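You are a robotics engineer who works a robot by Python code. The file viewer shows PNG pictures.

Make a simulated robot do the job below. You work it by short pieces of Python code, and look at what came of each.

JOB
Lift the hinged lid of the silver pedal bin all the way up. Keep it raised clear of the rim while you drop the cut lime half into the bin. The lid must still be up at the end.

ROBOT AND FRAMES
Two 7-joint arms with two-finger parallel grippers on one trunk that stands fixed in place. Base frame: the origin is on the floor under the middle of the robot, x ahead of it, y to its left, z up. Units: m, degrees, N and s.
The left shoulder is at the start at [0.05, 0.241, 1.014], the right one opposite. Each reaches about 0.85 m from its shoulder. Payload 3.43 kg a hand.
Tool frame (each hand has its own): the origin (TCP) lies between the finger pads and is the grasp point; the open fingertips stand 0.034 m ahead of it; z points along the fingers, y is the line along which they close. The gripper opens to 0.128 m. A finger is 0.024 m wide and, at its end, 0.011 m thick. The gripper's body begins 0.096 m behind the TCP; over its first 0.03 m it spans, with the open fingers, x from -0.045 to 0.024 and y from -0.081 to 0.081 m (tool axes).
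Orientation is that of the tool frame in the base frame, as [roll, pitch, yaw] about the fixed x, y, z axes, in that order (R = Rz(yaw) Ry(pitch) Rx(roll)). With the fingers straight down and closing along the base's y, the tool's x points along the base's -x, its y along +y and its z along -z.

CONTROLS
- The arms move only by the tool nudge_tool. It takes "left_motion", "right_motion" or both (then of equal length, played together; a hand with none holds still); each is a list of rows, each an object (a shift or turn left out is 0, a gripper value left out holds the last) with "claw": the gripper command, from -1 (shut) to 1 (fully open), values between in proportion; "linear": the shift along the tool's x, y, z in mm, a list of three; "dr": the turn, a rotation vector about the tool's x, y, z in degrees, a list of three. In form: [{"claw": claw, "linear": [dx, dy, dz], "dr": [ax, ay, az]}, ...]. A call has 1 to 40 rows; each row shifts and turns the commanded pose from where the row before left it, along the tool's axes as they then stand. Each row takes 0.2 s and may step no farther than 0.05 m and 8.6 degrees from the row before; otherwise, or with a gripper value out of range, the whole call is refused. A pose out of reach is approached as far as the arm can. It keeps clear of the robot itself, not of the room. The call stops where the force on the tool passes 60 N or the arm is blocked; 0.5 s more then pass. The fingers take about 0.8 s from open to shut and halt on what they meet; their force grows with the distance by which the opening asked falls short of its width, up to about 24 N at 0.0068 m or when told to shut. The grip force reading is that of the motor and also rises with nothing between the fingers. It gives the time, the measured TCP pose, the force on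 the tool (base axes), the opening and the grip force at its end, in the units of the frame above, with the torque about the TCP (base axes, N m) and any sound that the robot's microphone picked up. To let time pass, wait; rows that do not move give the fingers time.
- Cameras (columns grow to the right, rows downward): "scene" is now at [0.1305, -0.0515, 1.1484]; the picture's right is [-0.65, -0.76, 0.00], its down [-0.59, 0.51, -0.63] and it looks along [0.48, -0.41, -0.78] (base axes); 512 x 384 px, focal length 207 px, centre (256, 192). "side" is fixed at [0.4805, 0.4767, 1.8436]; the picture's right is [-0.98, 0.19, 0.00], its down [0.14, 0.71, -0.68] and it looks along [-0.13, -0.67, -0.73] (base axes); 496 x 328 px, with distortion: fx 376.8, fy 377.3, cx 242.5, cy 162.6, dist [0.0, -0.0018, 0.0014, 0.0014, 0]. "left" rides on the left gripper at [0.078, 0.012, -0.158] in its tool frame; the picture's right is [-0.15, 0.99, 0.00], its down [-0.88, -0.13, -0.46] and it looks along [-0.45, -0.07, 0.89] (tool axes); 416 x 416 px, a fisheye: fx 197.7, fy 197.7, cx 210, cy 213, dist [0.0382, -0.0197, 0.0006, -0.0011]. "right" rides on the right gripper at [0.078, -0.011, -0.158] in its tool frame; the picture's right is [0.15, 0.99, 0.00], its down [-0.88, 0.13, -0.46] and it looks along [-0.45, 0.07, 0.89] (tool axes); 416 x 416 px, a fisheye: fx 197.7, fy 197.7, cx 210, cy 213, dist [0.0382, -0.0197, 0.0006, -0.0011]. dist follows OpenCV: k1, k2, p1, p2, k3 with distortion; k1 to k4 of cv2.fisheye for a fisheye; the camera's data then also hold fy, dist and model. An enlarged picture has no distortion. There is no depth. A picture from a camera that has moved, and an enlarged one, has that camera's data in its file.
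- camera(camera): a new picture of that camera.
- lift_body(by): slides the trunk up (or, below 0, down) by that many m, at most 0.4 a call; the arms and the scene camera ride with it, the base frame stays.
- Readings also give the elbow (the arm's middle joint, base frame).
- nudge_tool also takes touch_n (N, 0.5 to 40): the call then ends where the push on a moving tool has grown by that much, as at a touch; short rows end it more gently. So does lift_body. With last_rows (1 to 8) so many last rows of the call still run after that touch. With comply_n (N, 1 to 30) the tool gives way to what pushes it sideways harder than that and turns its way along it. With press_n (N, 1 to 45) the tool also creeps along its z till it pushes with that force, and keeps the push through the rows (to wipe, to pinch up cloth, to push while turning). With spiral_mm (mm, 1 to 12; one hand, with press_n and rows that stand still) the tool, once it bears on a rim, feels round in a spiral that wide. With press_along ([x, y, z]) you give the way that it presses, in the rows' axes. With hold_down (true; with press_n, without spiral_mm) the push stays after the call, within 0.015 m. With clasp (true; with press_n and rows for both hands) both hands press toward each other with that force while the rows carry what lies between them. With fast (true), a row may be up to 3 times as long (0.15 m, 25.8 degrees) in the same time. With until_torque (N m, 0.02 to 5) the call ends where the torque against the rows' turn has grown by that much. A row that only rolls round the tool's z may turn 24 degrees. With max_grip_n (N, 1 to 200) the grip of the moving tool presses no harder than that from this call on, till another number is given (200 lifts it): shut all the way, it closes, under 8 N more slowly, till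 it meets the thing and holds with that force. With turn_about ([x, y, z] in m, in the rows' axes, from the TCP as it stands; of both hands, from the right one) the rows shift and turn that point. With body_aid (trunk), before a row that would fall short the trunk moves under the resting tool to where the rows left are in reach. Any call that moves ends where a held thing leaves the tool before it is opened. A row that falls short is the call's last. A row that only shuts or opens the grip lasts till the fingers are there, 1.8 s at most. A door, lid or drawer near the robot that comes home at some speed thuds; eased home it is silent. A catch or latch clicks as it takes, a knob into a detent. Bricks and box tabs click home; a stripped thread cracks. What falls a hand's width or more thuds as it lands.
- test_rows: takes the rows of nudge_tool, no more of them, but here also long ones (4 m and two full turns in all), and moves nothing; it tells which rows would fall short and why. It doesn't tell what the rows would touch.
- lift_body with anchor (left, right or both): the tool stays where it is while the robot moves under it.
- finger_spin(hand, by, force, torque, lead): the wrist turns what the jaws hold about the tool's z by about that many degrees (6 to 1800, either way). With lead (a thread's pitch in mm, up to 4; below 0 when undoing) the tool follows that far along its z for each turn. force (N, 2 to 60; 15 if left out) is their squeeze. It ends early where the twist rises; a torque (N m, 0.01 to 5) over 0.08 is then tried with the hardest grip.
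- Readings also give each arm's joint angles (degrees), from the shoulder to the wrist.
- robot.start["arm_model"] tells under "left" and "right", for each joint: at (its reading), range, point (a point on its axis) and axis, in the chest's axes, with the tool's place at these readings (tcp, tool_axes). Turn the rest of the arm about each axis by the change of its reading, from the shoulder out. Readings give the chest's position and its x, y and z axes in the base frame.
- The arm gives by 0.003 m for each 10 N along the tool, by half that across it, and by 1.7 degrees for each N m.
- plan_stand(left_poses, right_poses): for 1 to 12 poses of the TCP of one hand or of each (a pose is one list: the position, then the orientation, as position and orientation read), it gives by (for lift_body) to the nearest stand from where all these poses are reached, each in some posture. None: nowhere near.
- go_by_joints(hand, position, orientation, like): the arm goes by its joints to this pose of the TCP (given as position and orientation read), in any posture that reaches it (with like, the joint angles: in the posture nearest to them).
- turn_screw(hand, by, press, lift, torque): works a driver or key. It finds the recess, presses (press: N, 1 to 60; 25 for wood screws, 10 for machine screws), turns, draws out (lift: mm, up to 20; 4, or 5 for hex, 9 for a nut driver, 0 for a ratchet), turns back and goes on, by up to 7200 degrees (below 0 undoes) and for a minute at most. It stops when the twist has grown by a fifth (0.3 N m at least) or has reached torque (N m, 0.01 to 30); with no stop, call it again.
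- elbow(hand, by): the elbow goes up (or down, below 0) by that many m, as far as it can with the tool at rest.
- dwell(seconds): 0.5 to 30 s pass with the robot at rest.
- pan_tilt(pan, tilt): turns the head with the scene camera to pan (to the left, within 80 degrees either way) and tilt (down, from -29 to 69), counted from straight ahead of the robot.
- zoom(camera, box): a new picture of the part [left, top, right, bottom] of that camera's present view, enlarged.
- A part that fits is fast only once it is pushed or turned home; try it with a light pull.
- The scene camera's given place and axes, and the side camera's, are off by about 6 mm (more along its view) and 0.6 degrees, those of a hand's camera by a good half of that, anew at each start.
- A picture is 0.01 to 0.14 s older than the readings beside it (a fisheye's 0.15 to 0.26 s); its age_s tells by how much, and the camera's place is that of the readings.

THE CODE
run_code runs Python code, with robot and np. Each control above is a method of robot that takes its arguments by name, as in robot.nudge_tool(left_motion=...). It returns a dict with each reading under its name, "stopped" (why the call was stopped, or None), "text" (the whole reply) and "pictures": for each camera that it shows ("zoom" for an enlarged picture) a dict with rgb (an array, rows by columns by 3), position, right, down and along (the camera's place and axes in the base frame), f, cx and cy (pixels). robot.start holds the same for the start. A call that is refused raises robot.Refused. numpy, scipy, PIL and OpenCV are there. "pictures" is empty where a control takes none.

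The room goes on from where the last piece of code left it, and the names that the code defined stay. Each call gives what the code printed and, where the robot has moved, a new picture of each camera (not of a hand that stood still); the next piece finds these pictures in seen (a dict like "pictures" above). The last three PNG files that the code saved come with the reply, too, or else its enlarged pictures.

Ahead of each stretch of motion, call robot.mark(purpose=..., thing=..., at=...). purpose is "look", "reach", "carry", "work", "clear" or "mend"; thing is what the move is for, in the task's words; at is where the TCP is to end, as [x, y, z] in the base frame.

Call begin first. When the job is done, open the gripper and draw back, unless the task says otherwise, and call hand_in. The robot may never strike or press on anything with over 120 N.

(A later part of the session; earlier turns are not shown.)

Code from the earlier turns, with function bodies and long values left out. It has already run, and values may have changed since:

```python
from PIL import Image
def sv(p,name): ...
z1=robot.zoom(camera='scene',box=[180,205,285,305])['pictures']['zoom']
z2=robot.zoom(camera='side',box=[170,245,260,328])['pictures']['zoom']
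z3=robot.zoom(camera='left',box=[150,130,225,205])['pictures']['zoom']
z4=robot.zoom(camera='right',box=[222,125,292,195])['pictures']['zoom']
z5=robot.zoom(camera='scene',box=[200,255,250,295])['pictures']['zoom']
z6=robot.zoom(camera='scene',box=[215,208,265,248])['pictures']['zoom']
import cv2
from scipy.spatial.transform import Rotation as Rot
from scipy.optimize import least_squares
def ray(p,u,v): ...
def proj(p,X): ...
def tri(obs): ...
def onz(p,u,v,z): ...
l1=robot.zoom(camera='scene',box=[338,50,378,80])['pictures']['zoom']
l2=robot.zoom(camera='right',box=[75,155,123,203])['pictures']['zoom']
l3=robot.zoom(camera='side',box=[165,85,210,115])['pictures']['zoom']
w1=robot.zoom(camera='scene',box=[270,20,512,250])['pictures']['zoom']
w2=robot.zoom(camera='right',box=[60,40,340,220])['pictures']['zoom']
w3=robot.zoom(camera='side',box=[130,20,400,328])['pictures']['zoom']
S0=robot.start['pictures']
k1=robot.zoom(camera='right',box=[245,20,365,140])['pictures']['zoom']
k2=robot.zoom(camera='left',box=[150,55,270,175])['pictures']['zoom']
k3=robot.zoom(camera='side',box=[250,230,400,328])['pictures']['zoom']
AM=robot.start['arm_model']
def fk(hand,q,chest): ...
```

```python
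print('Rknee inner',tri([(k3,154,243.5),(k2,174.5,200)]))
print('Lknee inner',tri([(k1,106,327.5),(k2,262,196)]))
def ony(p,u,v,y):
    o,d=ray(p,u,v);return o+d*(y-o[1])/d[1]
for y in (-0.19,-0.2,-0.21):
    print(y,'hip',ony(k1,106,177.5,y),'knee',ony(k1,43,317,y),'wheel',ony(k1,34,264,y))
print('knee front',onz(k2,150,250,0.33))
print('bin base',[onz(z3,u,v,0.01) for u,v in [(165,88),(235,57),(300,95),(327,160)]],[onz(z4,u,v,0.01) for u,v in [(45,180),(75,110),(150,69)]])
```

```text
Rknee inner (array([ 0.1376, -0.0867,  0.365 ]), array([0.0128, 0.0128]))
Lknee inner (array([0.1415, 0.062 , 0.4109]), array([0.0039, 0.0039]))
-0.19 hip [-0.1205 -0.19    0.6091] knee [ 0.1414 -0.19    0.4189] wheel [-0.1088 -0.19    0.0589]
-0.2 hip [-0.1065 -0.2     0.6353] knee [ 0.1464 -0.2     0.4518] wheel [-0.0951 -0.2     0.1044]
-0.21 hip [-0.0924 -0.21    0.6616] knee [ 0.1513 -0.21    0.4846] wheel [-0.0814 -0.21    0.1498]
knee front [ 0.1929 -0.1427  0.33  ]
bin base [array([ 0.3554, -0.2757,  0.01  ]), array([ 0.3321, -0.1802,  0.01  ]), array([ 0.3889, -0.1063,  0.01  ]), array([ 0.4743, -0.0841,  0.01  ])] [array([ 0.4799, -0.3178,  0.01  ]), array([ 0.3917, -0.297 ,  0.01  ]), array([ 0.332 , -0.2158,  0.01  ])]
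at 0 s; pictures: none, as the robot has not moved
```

```python
l4=robot.zoom(camera='left',box=[15,218,55,258])['pictures']['zoom']
t1=robot.zoom(camera='left',box=[152,168,186,202])['pictures']['zoom']
t2=robot.zoom(camera='side',box=[170,252,215,282])['pictures']['zoom']
def show(z,name,g=0.7,s=2):
    im=np.clip((z['rgb']/255.)**g*255,0,255).astype(np.uint8)
    Image.fromarray(im).resize((im.shape[1]*s,im.shape[0]*s),Image.LANCZOS).save(name)
show(l4,'z0.png');show(t1,'z1.png',0.55);show(t2,'z2.png',0.55)
def face_contour(z):
    im=z['rgb'].astype(float)
    m=((im[...,1]>105)&(im[...,1]-im[...,2]>35)&(im[...,1]>0.93*im[...,0])).astype(np.uint8)
    m=cv2.morphologyEx(m,cv2.MORPH_CLOSE,np.ones((7,7),np.uint8))
    cs,_=cv2.findContours(m,cv2.RETR_EXTERNAL,cv2.CHAIN_APPROX_NONE)
    c=max(cs,key=cv2.contourArea)
    return c[:,0,:].astype(float)+0.5
cons=[(z,face_contour(z)) for z in (l1,l2,l3,l4)]
for z,c in cons: print(cv2.fitEllipse(c.astype(np.float32)))
C0=np.array([0.4608,-0.7522,0.8988])
def res(x):
    n=np.array([x[0],x[1],1.]);n/=np.linalg.norm(n);out=[]
    for i,(z,c) in enumerate(cons):
        P=[]
        for u,v in c[::5]:
            o,d=ray(z,u,v);P.append(o+d*((C0-o)@n)/(d@n))
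        P=np.array(P);e1=np.cross(n,[0,1,0]);e1/=np.linalg.norm(e1);e2=np.cross(n,e1)
        cc=C0+x[3+2*i]*e1+x[4+2*i]*e2
        out+=list(np.linalg.norm(P-cc,axis=1)-x[2])
    return np.array(out)
r=least_squares(res,[-0.4,0,0.025]+[0]*8)
n=np.array([r.x[0],r.x[1],1.]);n/=np.linalg.norm(n);print(n,r.x,np.std(r.fun))
```

```text
((277.3074645996094, 174.91256713867188), (111.00324249267578, 204.935302734375), 127.08895111083984)
((232.21517944335938, 220.46775817871094), (124.22864532470703, 131.10833740234375), 129.2688751220703)
((245.60879516601562, 159.18666076660156), (71.70255279541016, 133.48934936523438), 111.82659149169922)
((227.66400146484375, 192.85867309570312), (60.41490936279297, 70.33545684814453), 147.06396484375)
[-0.3798 -0.0275  0.9247] [-0.4107 -0.0297  0.0252 -0.0007 -0.0012  0.0005  0.0003 -0.0017  0.0322 -0.0046  0.0166] 0.0004484808766428707
at 0 s; pictures: z0.png, z1.png, z2.png
```

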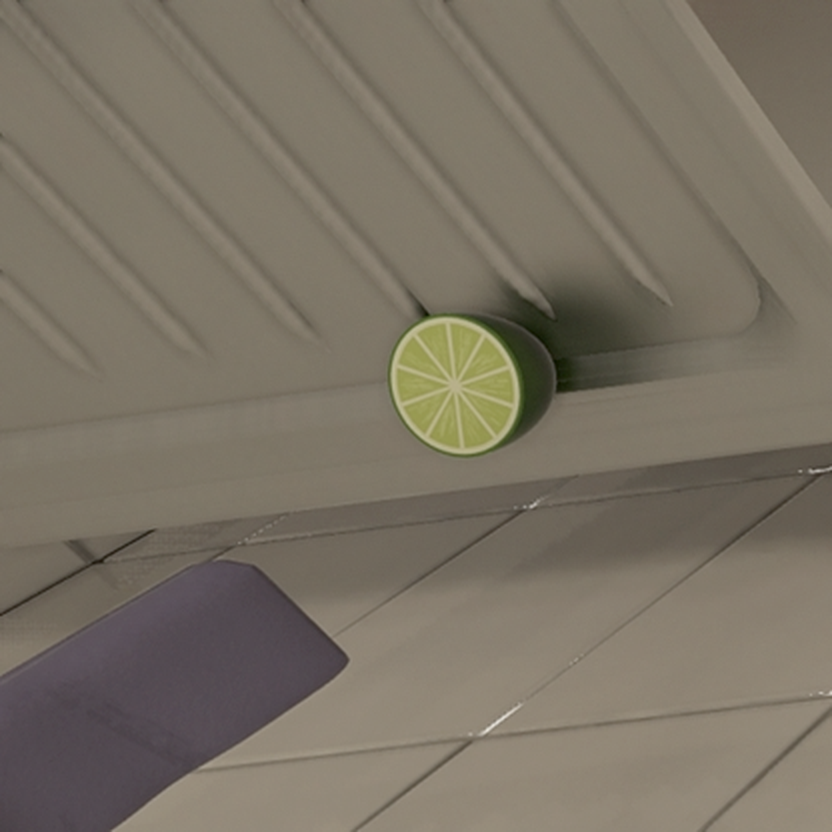

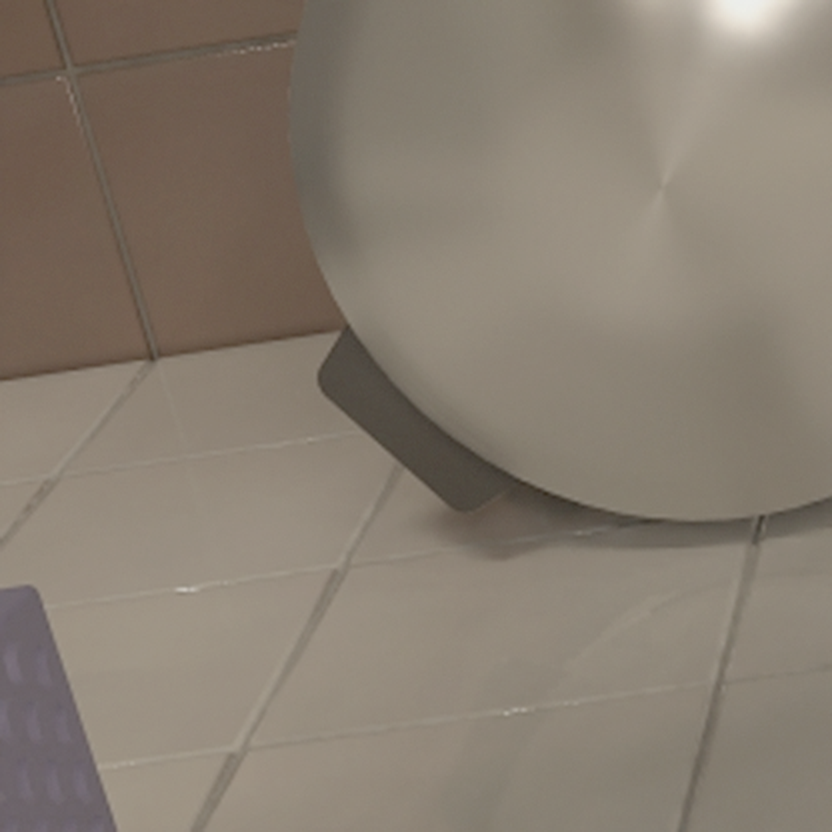

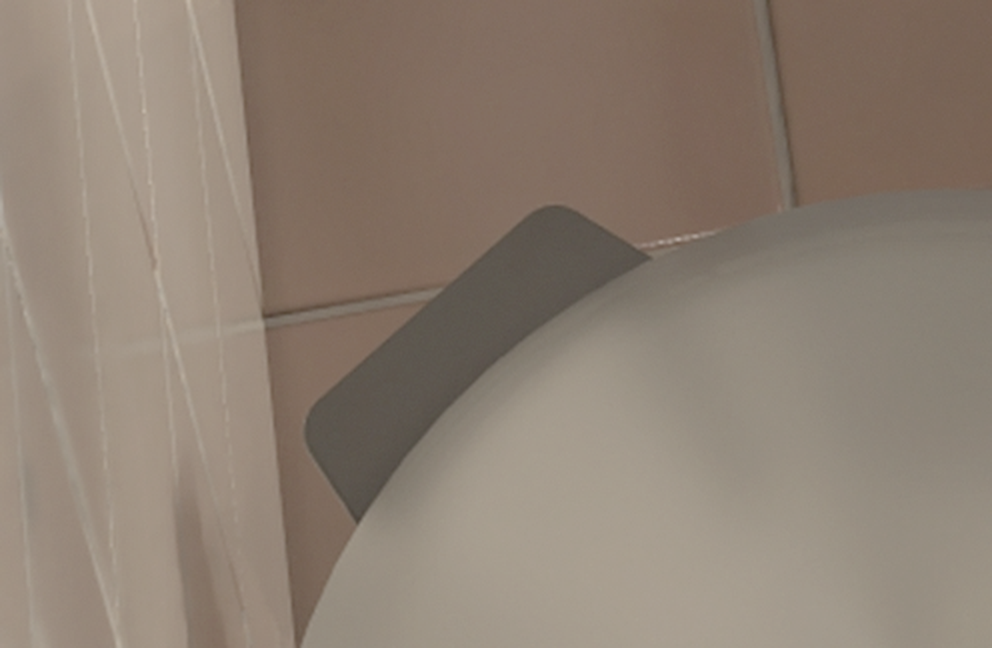

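```python
def camname(z):
    return min(S0,key=lambda k:np.linalg.norm(S0[k]['position']-z['position']))
def corr(z,d):
    q=dict(z);R=Rot.from_rotvec(d[3:]).as_matrix()
    q['position']=z['position']+d[:3]
    for k in('right','down','along'):q[k]=R@z[k]
    return q
pts={'apex':[(z6,164,360),(z2,235,156),(t1,331.5,92.5),(z4,213,240.5)],
'lime':[(l1,279,174),(l2,232,220),(l3,246,158),(l4,227.5,192.5)],
'tabN':[(z6,335,127),(t2,276,102),(t1,159,188),(z4,55,270)],
'tabW':[(z6,202,101),(t2,153,214),(t1,231,256),(z4,83,329)],
'hA':[(z5,134,213),(z2,297,273),(z3,313,166),(z4,339.5,206)],
'hB':[(z5,297,258),(z2,343,226),(z3,267,110),(z4,318,137)],
'sink':[(w1,179,97),(w3,158,116),(S0['left'],65,245)]}
tiles=[(z1,429,138),(z1,179,348),(z2,214,64),(z2,326,48),(z2,434,30),(z2,460,131),(z2,370,268),(z3,88,60),(z3,208,39),(z3,331,19),(z3,347,146),(z4,21,160),(z4,43,28),(z4,170,47),(z4,294,67),(z4,374,215),(t1,35,35)]
tiles+=[(k2,u/2,v/2) for u,v in [(104,352),(145,497),(20,521),(177,634),(62,653),(294,614),(412,597),(533,574),(660,554),(790,533),(395,456),(788,386),(545,697),(664,680),(425,716),(96,774),(785,661)]]
tiles+=[(k3,u/2,v/2) for u,v in [(79,151),(263,120),(125,323),(177,517)]]
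idx=[np.round((onz(z,u,v,0)[:2]-[0.444,-0.507])/0.153) for z,u,v in tiles]
names=['scene','side','left','right']
def resBA(x,verbose=False):
    D={n:x[6*i:6*i+6] for i,n in enumerate(names)};out=[]
    for n in names:
        s=1 if n in('scene','side') else 0.6
        out+=list(D[n][:3]/(0.004*s))+list(D[n][3:]/np.radians(0.4*s))
    g=x[24:29]
    for (z,u,v),ij in zip(tiles,idx):
        X=np.r_[g[:2]+Rot.from_rotvec([0,0,g[4]]).as_matrix()[:2,:2]@(ij*g[2:4]),0]
        o,d=ray(corr(z,D[camname(z)]),u,v);out+=list(np.cross(X-o,d)/0.002)
    for i,(k,obs) in enumerate(pts.items()):
        X=x[29+3*i:32+3*i]
        for z,u,v in obs:
            o,d=ray(corr(z,D[camname(z)]),u,v);out+=list(np.cross(X-o,d)/(0.0007 if k in('apex','lime') else 0.002 if k!='sink' else 0.004))
    return np.array(out)
x0=np.r_[np.zeros(24),0.444,-0.507,0.153,0.153,0,np.concatenate([tri(o)[0] for o in pts.values()])]
r=least_squares(resBA,x0,loss='soft_l1');x=r.x
D0={n:x[6*i:6*i+6] for i,n in enumerate(names)}
for n in names:print(n,D0[n][:3],np.degrees(D0[n][3:]))
print(x[24:29],np.std(r.fun[24:]))
P={k:x[29+3*i:32+3*i] for i,k in enumerate(pts)}
for k in P:print(k,P[k],tri([(corr(z,D0[camname(z)]),u,v) for z,u,v in pts[k]])[1])
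c6=corr(z6,D0['scene']);c4=corr(z4,D0['right']);c3=corr(z3,D0['left'])
zt=(P['tabN'][2]+P['tabW'][2])/2
rim=np.array([onz(c4,u/2,v/2,zt+0.004) for u,v in [(150,470),(205,640),(360,712),(560,645),(672,440),(600,250),(440,188),(260,255)]])
rr=least_squares(lambda c:np.linalg.norm(rim[:,:2]-c[:2],axis=1)-c[2],[0.45,-0.2,0.115]);print(rr.x,rr.fun)
```

```text
scene [-0.001   0.0003  0.0048] [-0.6384  0.0655 -0.1687]
side [-0.0047  0.0017  0.0038] [0.4289 0.4825 0.2648]
left [ 0.0002  0.0002 -0.0012] [-0.1269  0.0029 -0.1874]
right [ 0.0015 -0.001  -0.0027] [-0.6699 -0.0128 -0.0859]
[ 0.4629 -0.5248  0.1542  0.1557  0.0023] 0.6341728915994933
apex [ 0.4567 -0.2084  0.3891] [0.0001 0.0005 0.0004 0.0003]
lime [ 0.4562 -0.7508  0.9126] [0.0001 0.0002 0.0001 0.0002]
tabN [ 0.5136 -0.3448  0.3523] [0.0007 0.0002 0.0017 0.0011]
tabW [ 0.5663 -0.3059  0.3533] [0.0014 0.0011 0.0015 0.0028]
hA [ 0.4123 -0.0893  0.3588] [0.0008 0.0001 0.0007 0.0002]
hB [ 0.3566 -0.1276  0.357 ] [0.0018 0.002  0.0034 0.0017]
sink [ 0.508  -0.5988  0.8953] [0.0025 0.0024 0.0047]
[ 0.4566 -0.2099  0.1255] [-0.0006  0.0012 -0.0003 -0.0009  0.0008 -0.      0.     -0.0003]
at 0 s; pictures: none, as the robot has not moved
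```

```python
g=x[24:29]
for (z,u,v),ij in zip(tiles,idx):
    X=g[:2]+Rot.from_rotvec([0,0,g[4]]).as_matrix()[:2,:2]@(ij*g[2:4])
    print(camname(z),ij,onz(z,u,v,0)[:2],onz(corr(z,D0[camname(z)]),u,v,0)[:2]-X)
for p,u,v in [(z3,0,296),(z3,90,283),(z3,330,248),(z4,0,261.5),(z4,340,311),(z1,130,268),(z1,375,81),(z2,110,0),(z2,122,130)]:
    print(onz(corr(p,D0[camname(p)]),u,v,0))
```

```text
scene [0. 0.] [ 0.4641 -0.5046] [0.0003 0.0029]
scene [0. 3.] [ 0.463  -0.0449] [ 0.0002 -0.0006]
side [ 0. -0.] [ 0.4783 -0.546 ] [-0.0001 -0.0036]
side [-1. -0.] [ 0.3228 -0.5403] [-0.0013  0.001 ]
side [-2. -0.] [ 0.1695 -0.5387] [-0.0005  0.0015]
side [-2.  1.] [ 0.1699 -0.3853] [-0.0006 -0.0014]
side [-1.  2.] [ 0.3236 -0.2303] [-0.0014 -0.0017]
left [-1.  1.] [ 0.3093 -0.367 ] [-0.0001 -0.0005]
left [-1.  2.] [ 0.3072 -0.2109] [-0.0013 -0.0001]
left [-1.  3.] [ 0.3068 -0.0541] [-0.0008  0.0009]
left [0. 3.] [ 0.4621 -0.0557] [ 0.0002 -0.0015]
right [0. 1.] [ 0.4616 -0.3519] [ 0.0005 -0.0002]
right [-1.  1.] [ 0.3068 -0.3534] [ 0.0003 -0.0012]
right [-1.  2.] [ 0.3046 -0.1956] [-0.0013  0.0001]
right [-1.  3.] [ 0.3041 -0.0387] [-0.0013  0.    ]
right [0. 4.] [0.4612 0.1194] [0.0011 0.0002]
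left [ 0. -0.] [ 0.4638 -0.5191] [-0.0005  0.0021]
left [-3.  1.] [ 0.0021 -0.3708] [ 0.0012 -0.0026]
left [-2.  1.] [ 0.1524 -0.3639] [-0.0027  0.0035]
left [-2. -0.] [ 0.1553 -0.524 ] [-0.0007 -0.001 ]
left [-1.  1.] [ 0.3106 -0.3652] [0.0013 0.0013]
left [-1. -0.] [ 0.3114 -0.5201] [0.0012 0.002 ]
left [-1.  2.] [ 0.3091 -0.2101] [0.0006 0.0007]
left [-1.  3.] [ 0.3113 -0.057 ] [ 0.0036 -0.002 ]
left [-1.  4.] [0.3071 0.0982] [ 0.0003 -0.0026]
left [-1.  5.] [0.3074 0.2577] [0.0015 0.0009]
left [-1.  6.] [0.3072 0.4181] [0.0021 0.0053]
left [-2.  3.] [ 0.154  -0.0543] [0.0006 0.0016]
left [-2.  6.] [0.1507 0.4115] [ 0.0001 -0.0004]
left [0. 4.] [0.4583 0.1005] [-0.0028 -0.0012]
left [0. 5.] [0.4596 0.2581] [-0.0007  0.0004]
left [0. 3.] [ 0.4594 -0.0613] [-0.0026 -0.0072]
left [ 0. -0.] [ 0.4703 -0.5223] [ 0.006 -0.001]
left [0. 6.] [0.4587 0.4158] [-0.0008  0.0021]
side [-2. -0.] [ 0.1725 -0.5396] [0.0025 0.0007]
side [-3. -0.] [ 0.0149 -0.5382] [-0.0011  0.001 ]
side [-2.  1.] [ 0.1715 -0.3848] [ 0.001  -0.0009]
side [-2.  2.] [ 0.1704 -0.2278] [-0.0007 -0.0001]
[ 0.5931 -0.5744  0.    ]
[ 0.5934 -0.4433  0.    ]
[ 0.5938 -0.1019  0.    ]
[ 0.595  -0.3736  0.    ]
[0.5923 0.0958 0.    ]
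[ 0.5938 -0.0627  0.    ]
[ 0.5936 -0.5252  0.    ]
[ 0.5952 -0.6544  0.    ]
[ 0.5946 -0.4551  0.    ]
at 0 s; pictures: none, as the robot has not moved
```

```python
from scipy.spatial.transform import Slerp
Z=np.array([0,0,1.])
def unit(v): v=np.array(v,float);return v/np.linalg.norm(v)
def rpy(R): return Rot.from_matrix(R).as_euler('xyz',degrees=True)
def Rof(o): return Rot.from_euler('xyz',o,degrees=True).as_matrix()
def rv(ax,deg): return Rot.from_rotvec(unit(ax)*np.radians(deg)).as_matrix()
def pl(p,R): return [float(v) for v in np.r_[p,rpy(R)]]
C=np.array([0.4566,-0.209,0.353]);U=unit([0.582,-0.813,0]);A=np.cross(Z,U)
print(A)
HG=C-0.127*U
def lidpose(th,psi,phi,tip_r,tip_a,tip_n=0):
    # pose in the closed-lid frame, then turned by th about the hinge; tip_* = middle of the fingertips
    z=np.cos(np.radians(psi))*A-np.sin(np.radians(psi))*U
    x=np.cross(Z,z)
    z=np.cos(np.radians(phi))*z-np.sin(np.radians(phi))*Z
    R=np.c_[x,np.cross(z,x),z]
    p=C+tip_r*U+tip_a*A+tip_n*Z-0.034*z
    L=rv(-A,th)
    return HG+L@(p-HG),L@R
keys=[lidpose(0,0,12,0.141,-0.075),lidpose(0,0,12,0.141,0.0),lidpose(30,15,8,0.139,0),lidpose(60,40,4,0.135,0),lidpose(100,70,0,0.13,0)]
for p,R in keys: print(p,rpy(R),p-0.236*R[:,2])
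print(robot.plan_stand(right_poses=[pl(*k) for k in keys])['text'])
def ik(hand,p,R,q0,chest,w=0.002):
    rg=np.array(AM[hand]['range'])
    def f(q):
        pp,RR,_=fk(hand,q,chest)
        return np.r_[(pp-p)*10,Rot.from_matrix(RR@R.T).as_rotvec()*3,w*np.radians(q-q0)]
    r=least_squares(f,np.clip(q0,rg[:,0]+.01,rg[:,1]-.01),bounds=(rg[:,0],rg[:,1]))
    return r.x,np.linalg.norm(r.fun[:6])
chest=np.array([0,0,0.829])
q=np.array(robot.start['right_joint angles'])
p0=np.array(robot.start['right_position'])-0.185*Z;R0=Rof(robot.start['right_orientation'])
seq=[(p0,R0)]+keys
for (pa,Ra),(pb,Rb) in zip(seq[:-1],seq[1:]):
    sl=Slerp([0,1],Rot.from_matrix([Ra,Rb]))
    n=max(2,int(np.linalg.norm(pb-pa)/0.04))
    for s in np.linspace(0,1,n+1)[1:]:
        q,e=ik('right',pa+(pb-pa)*s,sl(s).as_matrix(),q,chest,0.02)
        print(np.round(q),round(e,3),fk('right',q,chest)[2][3])
    print()
```

```text
[ 0.8131  0.5821 -0.    ]
[ 0.4506 -0.3867  0.3601] [102.       0.     125.5976] [ 0.2629 -0.521   0.4091]
[ 0.5116 -0.343   0.3601] [102.       0.     125.5976] [ 0.3239 -0.4774  0.4091]
[ 0.4933 -0.3162  0.4945] [106.4988  28.8791 142.7898] [ 0.3307 -0.4768  0.5531]
[ 0.443  -0.2346  0.6   ] [ 142.0699   41.5608 -175.1921] [ 0.3321 -0.3895  0.7393]
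[ 0.344  -0.0717  0.6376] [-169.3724   19.6835 -140.7859] [ 0.256  -0.0874  0.856 ]
by: None
[157.  -0. 120.  62.  25. 108. 131.] 0.0 [ 0.1781 -0.2583  1.1115]
[158.  -1. 120.  72.  29. 101. 132.] 0.0 [ 0.1764 -0.2532  1.1125]
[158.  -1. 121.  80.  33.  95. 132.] 0.0 [ 0.177  -0.2544  1.1122]
[157.   1. 122.  88.  37.  89. 130.] 0.0 [ 0.1797 -0.2616  1.1105]
[156.   3. 124.  94.  41.  83. 129.] 0.0 [ 0.1841 -0.275   1.1072]
[155.   7. 126.  99.  46.  77. 126.] 0.0 [ 0.1899 -0.2947  1.1011]
[153.  12. 128. 103.  51.  72. 122.] 0.0 [ 0.1965 -0.3208  1.0911]
[151.  18. 131. 105.  56.  67. 118.] 0.0 [ 0.2031 -0.3525  1.0752]
[147.  26. 135. 106.  61.  63. 112.] 0.0 [ 0.2089 -0.3881  1.0518]
[143.  34. 139. 106.  65.  60. 107.] 0.0 [ 0.2125 -0.4247  1.0197]
[137.  42. 145. 103.  69.  59. 102.] 0.0 [ 0.2133 -0.4588  0.9788]
[116.  36. 147.  99.  87.  75.  95.] 0.0 [ 0.2768 -0.4319  0.922 ]
[ 97.  28. 147.  93. 104.  92.  95.] 0.0 [ 0.3178 -0.3977  0.8455]
[ 82.  23. 147.  85. 120. 102. 100.] 0.0 [ 0.3262 -0.3709  0.771 ]
[ 68.  19. 147.  74. 135. 107. 108.] 0.0 [ 0.3127 -0.352   0.7057]
[ 56.  17. 147.  60. 149. 106. 115.] 0.0 [ 0.2829 -0.342   0.6499]

[ 58.  14. 147.  59. 150. 102. 116.] 0.0 [ 0.293  -0.3269  0.6556]
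[ 59.  11. 147.  57. 151.  98. 118.] 0.0 [ 0.3004 -0.313   0.6598]

[ 66.   7. 141.  70. 150. 105. 108.] 0.0 [ 0.3236 -0.292   0.691 ]
[ 72.   3. 135.  81. 149. 112.  99.] 0.0 [ 0.339  -0.2688  0.7185]
[ 79.   0. 133.  90. 142. 115.  88.] 0.0 [ 0.352  -0.2581  0.7584]

[ 87.  -7. 129. 102. 134. 115.  78.] 0.0 [ 0.3586 -0.2199  0.8008]
[ 93. -17. 123. 113. 129. 115.  71.] 0.0 [ 0.352  -0.1684  0.8319]
[106. -23. 125. 122. 117. 106.  62.] 0.0 [ 0.3334 -0.1351  0.8995]

[131. -23. 147. 133. 110.  76.  53.] 0.001 [ 0.2782 -0.1301  1.0081]
[137. -23. 147. 137. 103.  72.  49.] 0.602 [ 0.2584 -0.1301  1.0308]
[144. -23. 147. 144. 100.  68.  41.] 1.207 [ 0.2345 -0.1301  1.0529]
[149. -23. 147. 144.  92.  63.  40.] 1.828 [ 0.2148 -0.1301  1.0678]
at 0 s; pictures: scene, side
```

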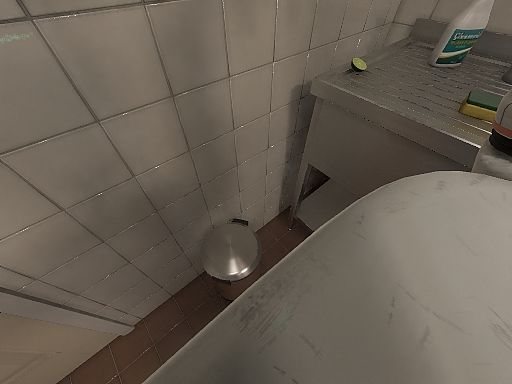

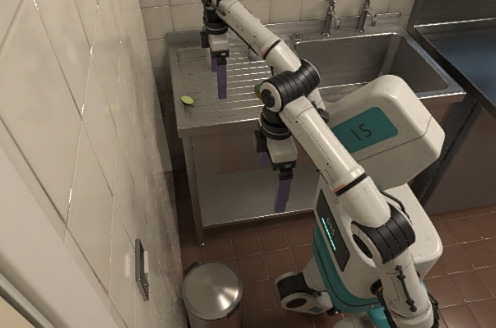

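```python
for k in keys:
    print(robot.plan_stand(right_poses=[pl(*k)])['text'])
rng=np.random.default_rng(0)
rg=np.array(AM['right']['range'])
for k in keys[1:]:
    sols=[]
    for i in range(25):
        q,e=ik('right',*k,rng.uniform(rg[:,0],rg[:,1]),chest)
        if e<0.005: sols.append(q)
    sols.sort(key=lambda q:q[2])
    for q in sols: print(np.round(q),fk('right',q,chest)[2][3])
    print()
```

```text
by: None
by: None
by: -0.1
by: 0.0
by: 0.0
[  59.   44. -147.   57.   88.   68.  101.] [ 0.2394 -0.4485  0.6962]
[  48.   51. -119.   57.   67.   58.  104.] [ 0.1975 -0.4715  0.6819]
[  41.   53. -106.   57. -122.  -54.  -74.] [ 0.18   -0.4762  0.673 ]
[  36.   53.  -96.   57. -129.  -51.  -72.] [ 0.1675 -0.4779  0.6658]
[  33.   53.  -90.   57. -134.  -50.  -70.] [ 0.1597 -0.4782  0.6609]
[  16.   50.  -55.   57. -164.  -44.  -56.] [ 0.1184 -0.4681  0.6283]
[  8.  45. -37.  57.  -4.  43. 134.] [ 0.0987 -0.4527  0.6068]
[  3.  37. -16.  57. 149. -46. -33.] [ 0.0822 -0.4232  0.5794]
[  2.  25.   8.  57. -61.  55. 158.] [ 0.0792 -0.3731  0.5493]
[  5.  15.  26.  57.  97. -65. -18.] [ 0.095  -0.328   0.5342]
[ 13.   5.  48.  57.  75. -78. -19.] [ 0.1312 -0.2821  0.532 ]
[ 16.   2.  57.  57.  67. -82. -20.] [ 0.148  -0.269   0.5355]
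[ 16.   2.  57.  57.  67. -82. -20.] [ 0.148  -0.269   0.5355]
[ 59.  11. 147.  57. -29. -98. -62.] [ 0.3003 -0.313   0.6597]

[  89.   67. -147.   90.   61.   47.   75.] [ 0.1794 -0.5228  0.8089]
[  71.   73. -122.   90. -133.  -40.  -98.] [ 0.147  -0.5328  0.7844]
[  59.   75. -107.   90.   40.   37.   86.] [ 0.1334 -0.5349  0.7724]
[  57.   75. -104.   90. -141.  -37.  -93.] [ 0.1315 -0.5351  0.7706]
[  55.   75. -102.   90.   38.   36.   88.] [ 0.1293 -0.5353  0.7686]
[ 52.  75. -98.  90.  36.  36.  89.] [ 0.1265 -0.5355  0.7659]
[ 39.  75. -82.  90.  28.  34.  94.] [ 0.1144 -0.5355  0.7536]
[  38.   75.  -80.   90. -152.  -34.  -85.] [ 0.1134 -0.5354  0.7525]
[  21.   73.  -60.   90. -164.  -32.  -77.] [ 0.0978 -0.5332  0.7346]
[ -4.  62. -21.  90. -23.  33. 131.] [ 0.0586 -0.5115  0.6764]
[ -5.  61. -19.  90. 154. -33. -47.] [ 0.0562 -0.5087  0.6714]
[ -8.  55. -10.  90. -40.  37. 143.] [ 0.0449 -0.4917  0.6455]
[ -4.  23.  22.  90.  94. -67. -18.] [ 0.051  -0.3671  0.545 ]
[ 10.   2.  44.  90.  71. -92. -21.] [ 0.1164 -0.2677  0.5267]
[ 82.   3. 137.  90. 138. 113.  85.] [ 0.3537 -0.2703  0.7704]
[  89.   11.  147.   90.  -56. -104. -103.] [ 0.3512 -0.313   0.8043]
[ 89.  11. 147.  90. 124. 104.  77.] [ 0.3512 -0.3129  0.8044]

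[ 112.   85. -132.  122.  -64.   24.  172.] [ 0.0947 -0.5485  0.8329]
[ 112.   85. -132.  122.  -64.   24.  172.] [ 0.0947 -0.5485  0.8329]
[  7.  79. -19. 122. 102. -36.   1.] [ 0.0761 -0.5446  0.768 ]
[-38. 147. -14. 122.  80.  39.  51.] [ 0.2248 -0.4138  1.0191]
[-33. 116.   1. 122.  16.  13. 102.] [ 0.1415 -0.5195  0.9321]
[ -33.  116.    1.  122. -164.  -13.  -78.] [ 0.1415 -0.5195  0.9321]
[ -0.  47.   7. 122.  83. -70.   2.] [ 0.0682 -0.4701  0.6198]
[ -0.  45.   8. 122.  82. -72.   2.] [ 0.0698 -0.4621  0.6115]
[  1.  41.  10. 122.  80. -76.   1.] [ 0.0732 -0.4472  0.5977]
[  2.  35.  13. 122.  76. -83.  -0.] [ 0.0805 -0.4212  0.5777]
[  4.  30.  15. 122.  74. -87.  -2.] [ 0.0875 -0.4002  0.5648]
[-46.  99.  24. 122. 124. -20. -14.] [ 0.1029 -0.5461  0.8547]
[  16.    2.   30.  122.   55. -115.  -15.] [ 0.1495 -0.2646  0.5357]
[  16.    2.   30.  122.   55. -115.  -15.] [ 0.1495 -0.2646  0.5357]
[106. -23. 125. 122. 117. 106.  62.] [ 0.3333 -0.1351  0.8995]
[125.  -5. 145. 122. 103.  81.  53.] [ 0.3146 -0.2261  0.9911]

[ 170.  -16. -147.  138.  -25.    6. -156.] [ 0.1177 -0.1452  1.1166]
[ 167.  -12. -145.  138.  -56.    9. -126.] [ 0.1326 -0.1656  1.1188]
[ 143.   15. -128.  138.   89.  -46.   77.] [ 0.2441 -0.3051  1.063 ]
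[ 115.   28. -105.  138.   80.  -75.   74.] [ 0.3088 -0.3705  0.9421]
[ 113.   29. -104.  138. -100.   77. -107.] [ 0.3109 -0.3723  0.9349]
[ 109.   29. -100.  138. -102.   81. -108.] [ 0.3161 -0.3759  0.9155]
[  70.   25.  -66.  138.   64. -115.   61.] [ 0.3238 -0.3545  0.7359]
[  70.   25.  -66.  138.   64. -115.   61.] [ 0.3238 -0.3545  0.7359]
[  70.   25.  -66.  138.   64. -115.   61.] [ 0.3238 -0.3545  0.7359]
[  70.   25.  -66.  138.   64. -115.   61.] [ 0.3238 -0.3545  0.7359]
[  70.   25.  -66.  138.   64. -115.   61.] [ 0.3238 -0.3545  0.7359]
at 0 s; pictures: scene, side
```

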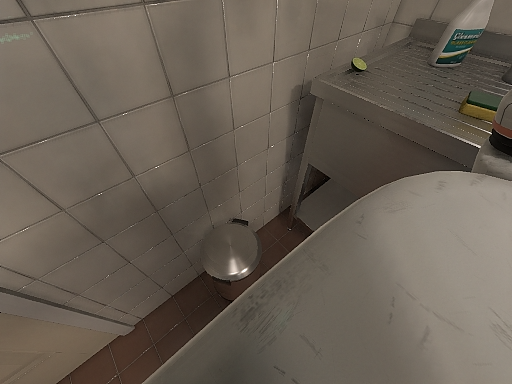

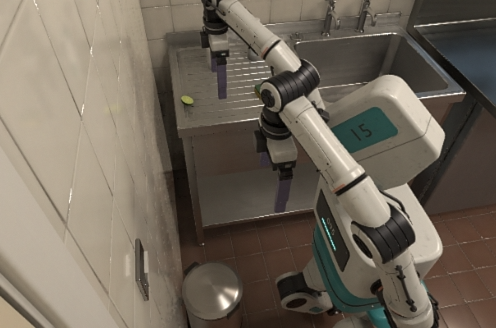

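```python
for dz in (0,0.02,0.04,0.06,0.08,0.1,0.14):
    p,R=keys[1];print(dz,robot.plan_stand(right_poses=[pl(p+dz*Z,R)])['text'])
for phi in (20,25,30,35,40,50,60):
    p,R=lidpose(0,0,phi,0.141,0);print('phi',phi,p,p-0.236*R[:,2],robot.plan_stand(right_poses=[pl(p,R)])['text'])
def mkrows(p,R,path,claw=None):
    rows=[]
    for i,(pn,Rn) in enumerate(path):
        r={'linear':[float(v) for v in R.T@(pn-p)*1000],'dr':[float(v) for v in Rot.from_matrix(R.T@Rn).as_rotvec(degrees=True)]}
        if claw is not None: r['claw']=float(claw[i] if np.ndim(claw) else claw)
        rows.append(r);p,R=pn,Rn
    return rows
def line(a,b,n,ease=False):
    sl=Slerp([0,1],Rot.from_matrix([a[1],b[1]]));S=np.linspace(0,1,n+1)[1:]
    if ease:S=0.5*S+0.5*(1-np.cos(np.pi*S))/2
    return [(a[0]+(b[0]-a[0])*s,sl(min(s,1)).as_matrix()) for s in S]
ps=np.array(robot.start['right_position'])
up=lambda k:(k[0]+0.185*Z,k[1])
path=line((ps,R0),up(keys[0]),16)+line(up(keys[0]),up(keys[1]),2)+line(up(keys[1]),up(keys[2]),5)+line(up(keys[2]),up(keys[3]),5)+line(up(keys[3]),up(keys[4]),7)
r=robot.test_rows(right_motion=mkrows(ps,R0,path));print(r)
```

```text
0 by: None
0.02 by: None
0.04 by: None
0.06 by: -0.1
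0.08 by: -0.1
0.1 by: -0.1
0.14 by: -0.1
phi 20 [ 0.5127 -0.3422  0.3646] [ 0.3324 -0.4713  0.4453] by: None
phi 25 [ 0.5136 -0.3416  0.3674] [ 0.3397 -0.4661  0.4671] by: -0.1
phi 30 [ 0.5147 -0.3408  0.37  ] [ 0.3485 -0.4598  0.488 ] by: -0.1
phi 35 [ 0.516  -0.3399  0.3725] [ 0.3588 -0.4524  0.5079] by: -0.1
phi 40 [ 0.5175 -0.3388  0.3749] [ 0.3705 -0.444   0.5266] by: -0.1
phi 50 [ 0.5209 -0.3364  0.379 ] [ 0.3976 -0.4247  0.5598] by: -0.1
phi 60 [ 0.5249 -0.3335  0.3824] [ 0.4289 -0.4022  0.5868] by: -0.1
{'stopped': None, 'text': "right hand would fall short: row 29, 30, 31, 32, 33, 34, 35 (row 29: the arm would meet the robot's body; short by 0.019 m and 5.0 degrees; another posture of the arm reaches the last pose; with body_aid the robot looks for a place from which the rows are in reach)", 'right hand would fall short': "row 29, 30, 31, 32, 33, 34, 35 (row 29: the arm would meet the robot's body; short by 0.019 m and 5.0 degrees; another posture of the arm reaches the last pose; with body_aid the robot looks for a place from which the rows are in reach)", 'pictures': {}}
at 0 s; pictures: scene, side
```

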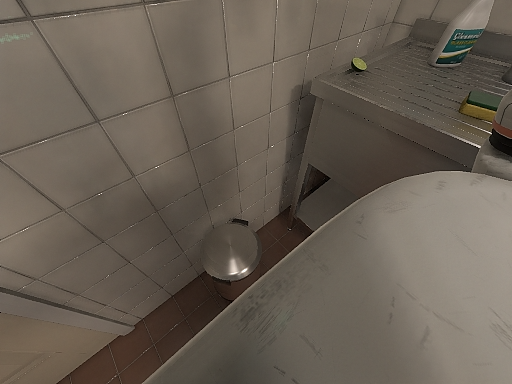

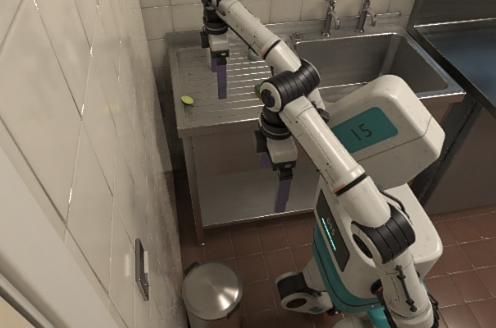

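```python
import time
def trypath(by,phi0,psi1,phi1,flip=False,thmax=105):
    F=rv(Z,180) if flip else np.eye(3)
    up=lambda k:(k[0]-by*Z,k[1]@F)
    pre=lidpose(0,0,phi0,0.141,-0.07);k0=lidpose(0,0,phi0,0.141,0)
    path=line((ps,R0),up(pre),18)+line(up(pre),up(k0),2)
    for s in np.linspace(0,1,21)[1:]:
        path.append(up(lidpose(thmax*s,psi1*s,phi0+(phi1-phi0)*s,0.141-0.011*s*psi1/70,0)))
    return robot.test_rows(right_motion=mkrows(ps,R0,path))['text']
t=time.time()
for by,phi0 in ((-0.185,10),(-0.14,15),(-0.1,25)):
    for psi1,phi1 in ((0,0),(0,-25),(25,0),(25,-25),(50,-25),(90,0),(90,-25),(120,-20)):
        print(by,phi0,psi1,phi1,trypath(by,phi0,psi1,phi1)[:200].replace('right hand would fall short',''))
print(time.time()-t)
```

```text
-0.185 10 0 0 : row 27, 28, 29, 30, 31, 32, 33, 34, 35, 36, 37, 38, 39, 40 (row 27: joint 3, 6 at its end (1 is at the shoulder); short by 0.024 m and 5.0 degrees; another posture of the 
-0.185 10 0 -25 : row 25, 26, 27, 28, 29, 30, 31, 32, 33, 34, 35, 36, 38 (row 25: joint 3, 6 at its end (1 is at the shoulder); short by 0.012 m and 2.0 degrees; another posture of the arm 
-0.185 10 25 0 : row 34, 35, 36, 37, 38, 39, 40 (row 34: joint 3, 6 at its end (1 is at the shoulder); short by 0.014 m and 3.0 degrees; no clear posture reaches the last pose from here; i
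-0.185 10 25 -25 : row 26, 27, 37, 38, 39, 40 (row 26: joint 3, 6 at its end (1 is at the shoulder); short by 0.008 m and 2.0 degrees; the last pose is in reach with the trunk moved by 0.1 m
-0.185 10 50 -25 : row 35, 36, 37, 38, 39, 40 (row 35: the arm would meet the robot's body; short by 0.018 m and 3.0 degrees; the last pose is in reach with the trunk moved by 0.1 m; with bo
-0.185 10 90 0 : row 32, 33, 34, 35, 36, 37, 38, 39, 40 (row 32: the arm would meet the robot's body; short by 0.025 m and 6.0 degrees; another posture of the arm reaches the last pose; wi
-0.185 10 90 -25 : row 33, 34, 35, 36, 37, 38, 39, 40 (row 33: the arm would meet the robot's body; short by 0.006 m and 1.0 degrees; another posture of the arm reaches the last pose; with b
-0.185 10 120 -20 : row 32, 33, 34, 35, 36, 37, 38, 39, 40 (row 32: the arm would meet the robot's body; short by 0.006 m and 2.0 degrees; another posture of the arm reaches the last pose; wi
-0.14 15 0 0 : row 28, 29, 30, 31, 32, 33, 34, 35, 36, 37, 38, 39, 40 (row 28: joint 3, 6 at its end (1 is at the shoulder); short by 0.021 m and 5.0 degrees; another posture of the arm 
-0.14 15 0 -25 : row 26, 27, 28, 29, 30, 31, 32, 33, 34, 35, 36, 37, 38, 39 (row 26: joint 3, 6 at its end (1 is at the shoulder); short by 0.004 m and 1.0 degrees; another posture of the 
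-0.14 15 25 0 : row 33, 34, 35, 36, 37, 38, 39, 40 (row 33: joint 3, 6 at its end (1 is at the shoulder); short by 0.026 m and 5.0 degrees; no clear posture reaches the last pose from her
-0.14 15 25 -25 : row 28, 29, 38, 39, 40 (row 28: joint 3, 6 at its end (1 is at the shoulder); short by 0.011 m and 2.0 degrees; the last pose is in reach with the trunk moved by 0.05 m; w
-0.14 15 50 -25 : row 36, 37, 38, 39, 40 (row 36: the arm would meet the robot's body; short by 0.023 m and 5.0 degrees; the last pose is in reach with the trunk moved by 0.05 m; with body_
-0.14 15 90 0 : row 32, 33, 34, 35, 36, 37, 38, 39, 40 (row 32: the arm would meet the robot's body; short by 0.026 m and 6.0 degrees; another posture of the arm reaches the last pose; wi
-0.14 15 90 -25 : row 33, 35, 36, 37, 38, 39, 40 (row 33: the arm would meet the robot's body; short by 0.017 m and 4.0 degrees; another posture of the arm reaches the last pose; with body_
-0.14 15 120 -20 : row 32, 33, 34, 35, 36, 37, 38, 39, 40 (row 32: the arm would meet the robot's body; short by 0.009 m and 2.0 degrees; another posture of the arm reaches the last pose; wi
-0.1 25 0 0 : row 29, 30, 31, 32, 33, 34, 35, 36, 37, 38, 39, 40 (row 29: joint 3, 5 at its end (1 is at the shoulder); short by 0.024 m and 5.0 degrees; another posture of the arm reac
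-0.1 25 0 -25 : row 28, 29, 30, 31, 32, 33, 34, 35, 36, 37, 38, 39 (row 28: joint 3, 6 at its end (1 is at the shoulder); short by 0.015 m and 4.0 degrees; another posture of the arm reac
-0.1 25 25 0 : row 33, 34, 35, 36, 37, 38, 39, 40 (row 33: joint 3, 6 at its end (1 is at the shoulder); short by 0.026 m and 5.0 degrees; no clear posture reaches the last pose from her
-0.1 25 25 -25 : row 31, 37, 38, 39, 40 (row 31: joint 3, 6 at its end (1 is at the shoulder); short by 0.024 m and 5.0 degrees; another posture of the arm reaches the last pose; with body
-0.1 25 50 -25 : row 35, 36, 37, 38, 39, 40 (row 35: the arm would meet the robot's body; short by 0.008 m and 2.0 degrees; another posture of the arm reaches the last pose; with body_aid 
-0.1 25 90 0 : row 31, 33, 34, 35, 36, 37, 38, 39, 40 (row 31: the arm would meet the robot's body; short by 0.014 m and 4.0 degrees; another posture of the arm reaches the last pose; wi
-0.1 25 90 -25 : row 32, 34, 35, 36, 37, 38, 39, 40 (row 32: the arm would meet the robot's body; short by 0.006 m and 1.0 degrees; another posture of the arm reaches the last pose; with b
-0.1 25 120 -20 : row 32, 34, 35, 36, 37, 38, 39, 40 (row 32: the arm would meet the robot's body; short by 0.026 m and 7.0 degrees; another posture of the arm reaches the last pose; with b
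11.586644172668457
at 0 s; pictures: scene, side
```

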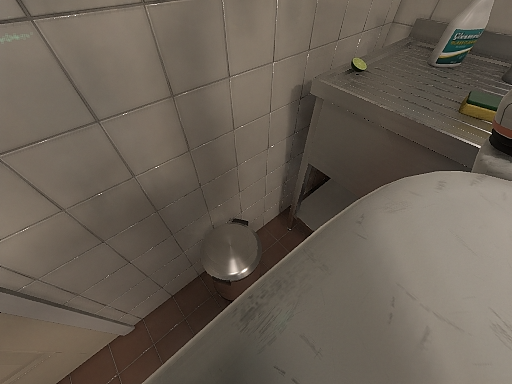

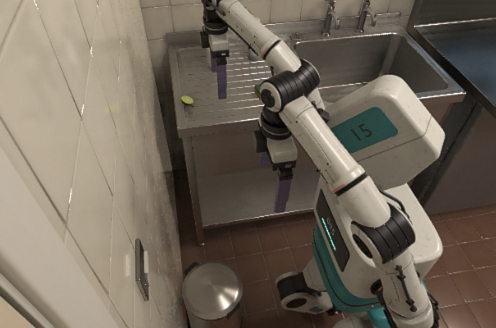

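```python
def spheres(q,chest):
    p,R,J=fk('right',q,chest);S=[]
    for s in np.linspace(0.4,1,4):S.append((J[1]+(J[3]-J[1])*s,0.05))
    for s in np.linspace(0.25,1,4):S.append((J[3]+(J[5]-J[3])*s,0.045))
    for t,r in [((0,0,-0.18),0.045),((0.078,-0.011,-0.165),0.035),((-0.01,0.055,-0.12),0.04),((-0.01,-0.055,-0.12),0.04),((0,0,-0.06),0.035),((0,0,-0.02),0.03),((0,0,0.015),0.025)]:
        S.append((p+R@np.array(t),r))
    return np.array([s[0] for s in S]),np.array([s[1] for s in S]),p
def boxd(P,lo,hi):
    d=np.maximum(np.array(lo)-P,P-np.array(hi));return np.linalg.norm(np.maximum(d,0),axis=1)+np.minimum(d.max(1),0)
def clear(q,chest):
    P_,r,p=spheres(q,chest)
    wall=(0.594-P_[:,0]-r).min();sink=(boxd(P_,[-0.9,-1.3,0],[0.51,-0.6,0.9])-r).min()
    body=(boxd(P_,[-0.15,-0.17,chest[2]-0.35],[0.14,0.17,chest[2]+0.3])-r).min()
    return wall,sink,body,p
qs=np.array(robot.start['right_joint angles']);qs[5]=114.9
def evalseg(qa,qb,chest,n=25):
    o=[clear(qa+(qb-qa)*s,chest) for s in np.linspace(0,1,n)]
    Pp=np.array([a[3] for a in o]);d=unit(Pp[-1]-Pp[0])
    return np.array([min(a[i] for a in o) for i in range(3)]+[np.linalg.norm(np.cross(Pp-Pp[0],d),axis=1).max(),np.linalg.norm(np.diff(Pp,axis=0),axis=1).sum()])
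chH=np.array([0,0,1.0134])
for flip in (0,1):
    pre=lidpose(0,0,10,0.141,-0.07);F=rv(Z,180*flip)
    sols=[]
    for i in range(40):
        q,e=ik('right',pre[0]+0.185*Z,pre[1]@F,rng.uniform(rg[:,0],rg[:,1]),chH)
        if e<0.005: sols.append(q)
    sols.sort(key=lambda q:(q[5]>0,q[2]))
    for q in sols: print(flip,np.round(q),evalseg(qs,q,chH))
```

```text
0 [  40.   57. -115.   57. -116.  -66.  -76.] [-0.2357  0.0359  0.0333  0.4135  2.2745]
0 [  26.   58.  -89.   57. -133.  -60.  -71.] [-0.2094  0.0359  0.0333  0.3924  2.1032]
0 [  12.   56.  -63.   57. -151.  -55.  -64.] [-0.175   0.0273  0.0333  0.382   1.9233]
0 [   7.   54.  -51.   57. -161.  -53.  -59.] [-0.1564  0.0077  0.0333  0.3822  1.8442]
0 [   6.   54.  -49.   57. -163.  -53.  -58.] [-0.1523  0.0037  0.0333  0.3827  1.8283]
0 [   5.   54.  -48.   57. -164.  -53.  -58.] [-0.1503  0.0018  0.0333  0.383   1.8208]
0 [ -6.  34.   2.  57. 140. -57. -31.] [-0.1055 -0.049   0.0333  0.4156  1.2557]
0 [ -4.  24.  19.  57. 117. -65. -24.] [-0.0933 -0.0522  0.0333  0.407   1.174 ]
0 [  4.  11.  45.  57.  88. -81. -21.] [-0.0983 -0.034   0.0333  0.3905  1.1014]
0 [ 20.   3.  77.  57.  55. -98. -26.] [-0.1276 -0.0039  0.0333  0.3788  1.0773]
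0 [  25.    2.   87.   57.   45. -102.  -30.] [-0.1365  0.0052  0.0333  0.3775  1.078 ]
0 [  31.    2.   99.   57.   31. -106.  -35.] [-0.1457  0.0159  0.0333  0.3765  1.0815]
0 [  34.    3.  103.   57.   26. -107.  -38.] [-0.1488  0.0195  0.0333  0.3762  1.0832]
0 [  47.   54. -130.   57.   73.   70.  102.] [-0.0961  0.0358  0.0333  0.2852  1.7821]
0 [  46.   55. -127.   57.   71.   70.  102.] [-0.0953  0.0358  0.0333  0.2823  1.7779]
0 [  46.   55. -127.   57.   71.   69.  102.] [-0.095   0.0358  0.0333  0.2816  1.7767]
0 [ 27.  58. -90.  57.  48.  60. 109.] [-0.0755  0.0358  0.0333  0.2764  1.6809]
0 [ 10.  56. -59.  57.  25.  54. 118.] [-0.0611  0.0265  0.0333  0.2802  1.5653]
0 [  8.  55. -53.  57.  21.  53. 120.] [-0.0578  0.0167  0.0333  0.2795  1.5404]
0 [  1.  51. -39.  57.   7.  52. 126.] [-0.049  -0.0019  0.0333  0.275   1.4722]
0 [ -4.  22.  22.  57. -66.  67. 157.] [-0.0124 -0.0228  0.0333  0.2023  1.111 ]
0 [ 54.  17. 147.  57. 151. 107. 116.] [-0.014   0.0358  0.0333  0.1811  0.7959]
1 [  54.   49. -147.   57.  -95.  -77.  100.] [-0.2601  0.0242  0.0333  0.4551  2.4614]
1 [  54.   49. -147.   57.  -95.  -77.  100.] [-0.2601  0.0242  0.0333  0.4551  2.4614]
1 [  54.   49. -147.   57.  -95.  -77.  100.] [-0.2601  0.0242  0.0333  0.4551  2.4614]
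1 [  54.   49. -147.   57.  -95.  -77.  100.] [-0.2601  0.0242  0.0333  0.4551  2.4614]
1 [   5.   54.  -48.   57. -164.  -53.  122.] [-0.1503 -0.0367  0.0333  0.3829  1.8207]
1 [ -5.  43. -18.  57. 164. -53. 138.] [-0.1286 -0.045   0.0333  0.4158  1.3594]
1 [ -6.  31.   7.  57. 133. -59. 151.] [-0.1009 -0.0725  0.0333  0.4138  1.2309]
1 [ -5.  28.  13.  57. 126. -62. 154.] [-0.0964 -0.076   0.0333  0.4109  1.2024]
1 [ -4.  22.  22.  57. 114. -67. 157.] [-0.0929 -0.0813  0.0333  0.4052  1.1633]
1 [  54.   17.  147.   57.  -29. -107.  116.] [-0.1456 -0.0199  0.0333  0.3656  1.0875]
1 [  39.   57. -113.   57.   62.   65.  -76.] [-0.0892  0.0242  0.0333  0.2669  1.7472]
1 [  36.   58. -107.   57.   58.   64.  -75.] [-0.0842  0.0242  0.0333  0.2699  1.7324]
1 [ 28.  58. -93.  57.  50.  60. -72.] [-0.0766  0.0242  0.0333  0.2755  1.691 ]
1 [ 14.  57. -66.  57.  31.  55. -65.] [-0.0649  0.0242  0.0333  0.2804  1.5944]
1 [ 13.  56. -64.  57.  29.  55. -64.] [-0.0636  0.0241  0.0333  0.2804  1.5843]
1 [  5.  53. -47.  57.  15.  53. -58.] [-0.0542  0.0075  0.0333  0.2781  1.5132]
1 [  1.  51. -38.  57.   7.  52. -53.] [-0.0487 -0.0032  0.0333  0.2748  1.4699]
1 [ -1.  48. -30.  57.  -2.  52. -49.] [-0.0436 -0.0138  0.0333  0.2706  1.4283]
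1 [ -2.  48. -28.  57.  -4.  52. -48.] [-0.0421 -0.0179  0.0333  0.2692  1.416 ]
1 [ -4.  45. -21.  57. -12.  52. -44.] [-0.0379 -0.0265  0.0333  0.2642  1.3792]
1 [ -6.  33.   3.  57. -42.  58. -31.] [-0.0225 -0.0358  0.0333  0.2342  1.2273]
1 [ -4.  24.  19.  57. -62.  65. -24.] [-0.0139 -0.0329  0.0333  0.2079  1.1294]
1 [   9.    7.   56.   57. -103.   87.  -21.] [-0.0056 -0.0111  0.0333  0.1599  0.9784]
1 [  22.    2.   81.   57. -129.  100.  -28.] [-0.0113  0.0021  0.0333  0.1638  0.9488]
at 0 s; pictures: none, as the robot has not moved
```

```python
import re
def short(t):
    m=re.match(r'right hand would fall short: row (\d+)[^(]*\((.*?)short by',t)
    return (m.group(1)+' '+m.group(2)) if m else t[:60]
def try2(by,psi1,phi1,th0=50,psi0=30,phi0=0):
    up=lambda k:(k[0]-by*Z,k[1])
    path=line((ps,R0),up(lidpose(th0,psi0,phi0,0.135,0)),16)
    for s in np.linspace(0,1,14)[1:]:
        path.append(up(lidpose(th0+(115-th0)*s,psi0+(psi1-psi0)*min(1,s*1.3),phi0+(phi1-phi0)*min(1,s*1.3),0.132,0)))
    return short(robot.test_rows(right_motion=mkrows(ps,R0,path))['text'])
for by in (0,0.1,0.2):
    for psi1,phi1 in ((20,0),(20,-15),(35,0),(35,-15),(50,0),(50,-15),(50,-25),(70,-15)):
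        print(by,psi1,phi1,try2(by,psi1,phi1))
for by,phi0 in ((-0.06,35),(-0.03,42)):
    for psi1,phi1 in ((35,-25),(50,-25),(35,-10),(50,-40)):
        print(by,phi0,psi1,phi1,short(trypath(by,phi0,psi1,phi1)))
```

```text
0 20 0 21 row 21: the arm would meet the robot's body; 
0 20 -15 23 row 23: the arm would meet the robot's body; 
0 35 0 21 row 21: the arm would meet the robot's body; 
0 35 -15 23 row 23: the arm would meet the robot's body; 
0 50 0 21 row 21: the arm would meet the robot's body; 
0 50 -15 22 row 22: the arm would meet the robot's body; 
0 50 -25 23 row 23: the arm would meet the robot's body; 
0 70 -15 21 row 21: the arm would meet the robot's body; 
0.1 20 0 22 row 22: the arm would meet the robot's body; 
0.1 20 -15 24 row 24: the arm would meet the robot's body; 
0.1 35 0 22 row 22: the arm would meet the robot's body; 
0.1 35 -15 23 row 23: the arm would meet the robot's body; 
0.1 50 0 21 row 21: the arm would meet the robot's body; 
0.1 50 -15 22 row 22: the arm would meet the robot's body; 
0.1 50 -25 23 row 23: the arm would meet the robot's body; 
0.1 70 -15 21 row 21: the arm would meet the robot's body; 
0.2 20 0 16 row 16: the arm is stretched; 
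0.2 20 -15 16 row 16: the arm is stretched; 
0.2 35 0 16 row 16: the arm is stretched; 
0.2 35 -15 16 row 16: the arm is stretched; 
0.2 50 0 16 row 16: the arm is stretched; 
0.2 50 -15 16 row 16: the arm is stretched; 
0.2 50 -25 16 row 16: the arm is stretched; 
0.2 70 -15 16 row 16: the arm is stretched; 
-0.06 35 35 -25 36 row 36: the arm would meet the robot's body; 
-0.06 35 50 -25 35 row 35: the arm would meet the robot's body; 
-0.06 35 35 -10 34 row 34: the arm would meet the robot's body; 
-0.06 35 50 -40 36 row 36: the arm would meet the robot's body; 
-0.03 42 35 -25 36 row 36: the arm would meet the robot's body; 
-0.03 42 50 -25 35 row 35: the arm would meet the robot's body; 
-0.03 42 35 -10 34 row 34: the arm would meet the robot's body; 
-0.03 42 50 -40 36 row 36: the arm would meet the robot's body;
at 0 s; pictures: scene, side
```

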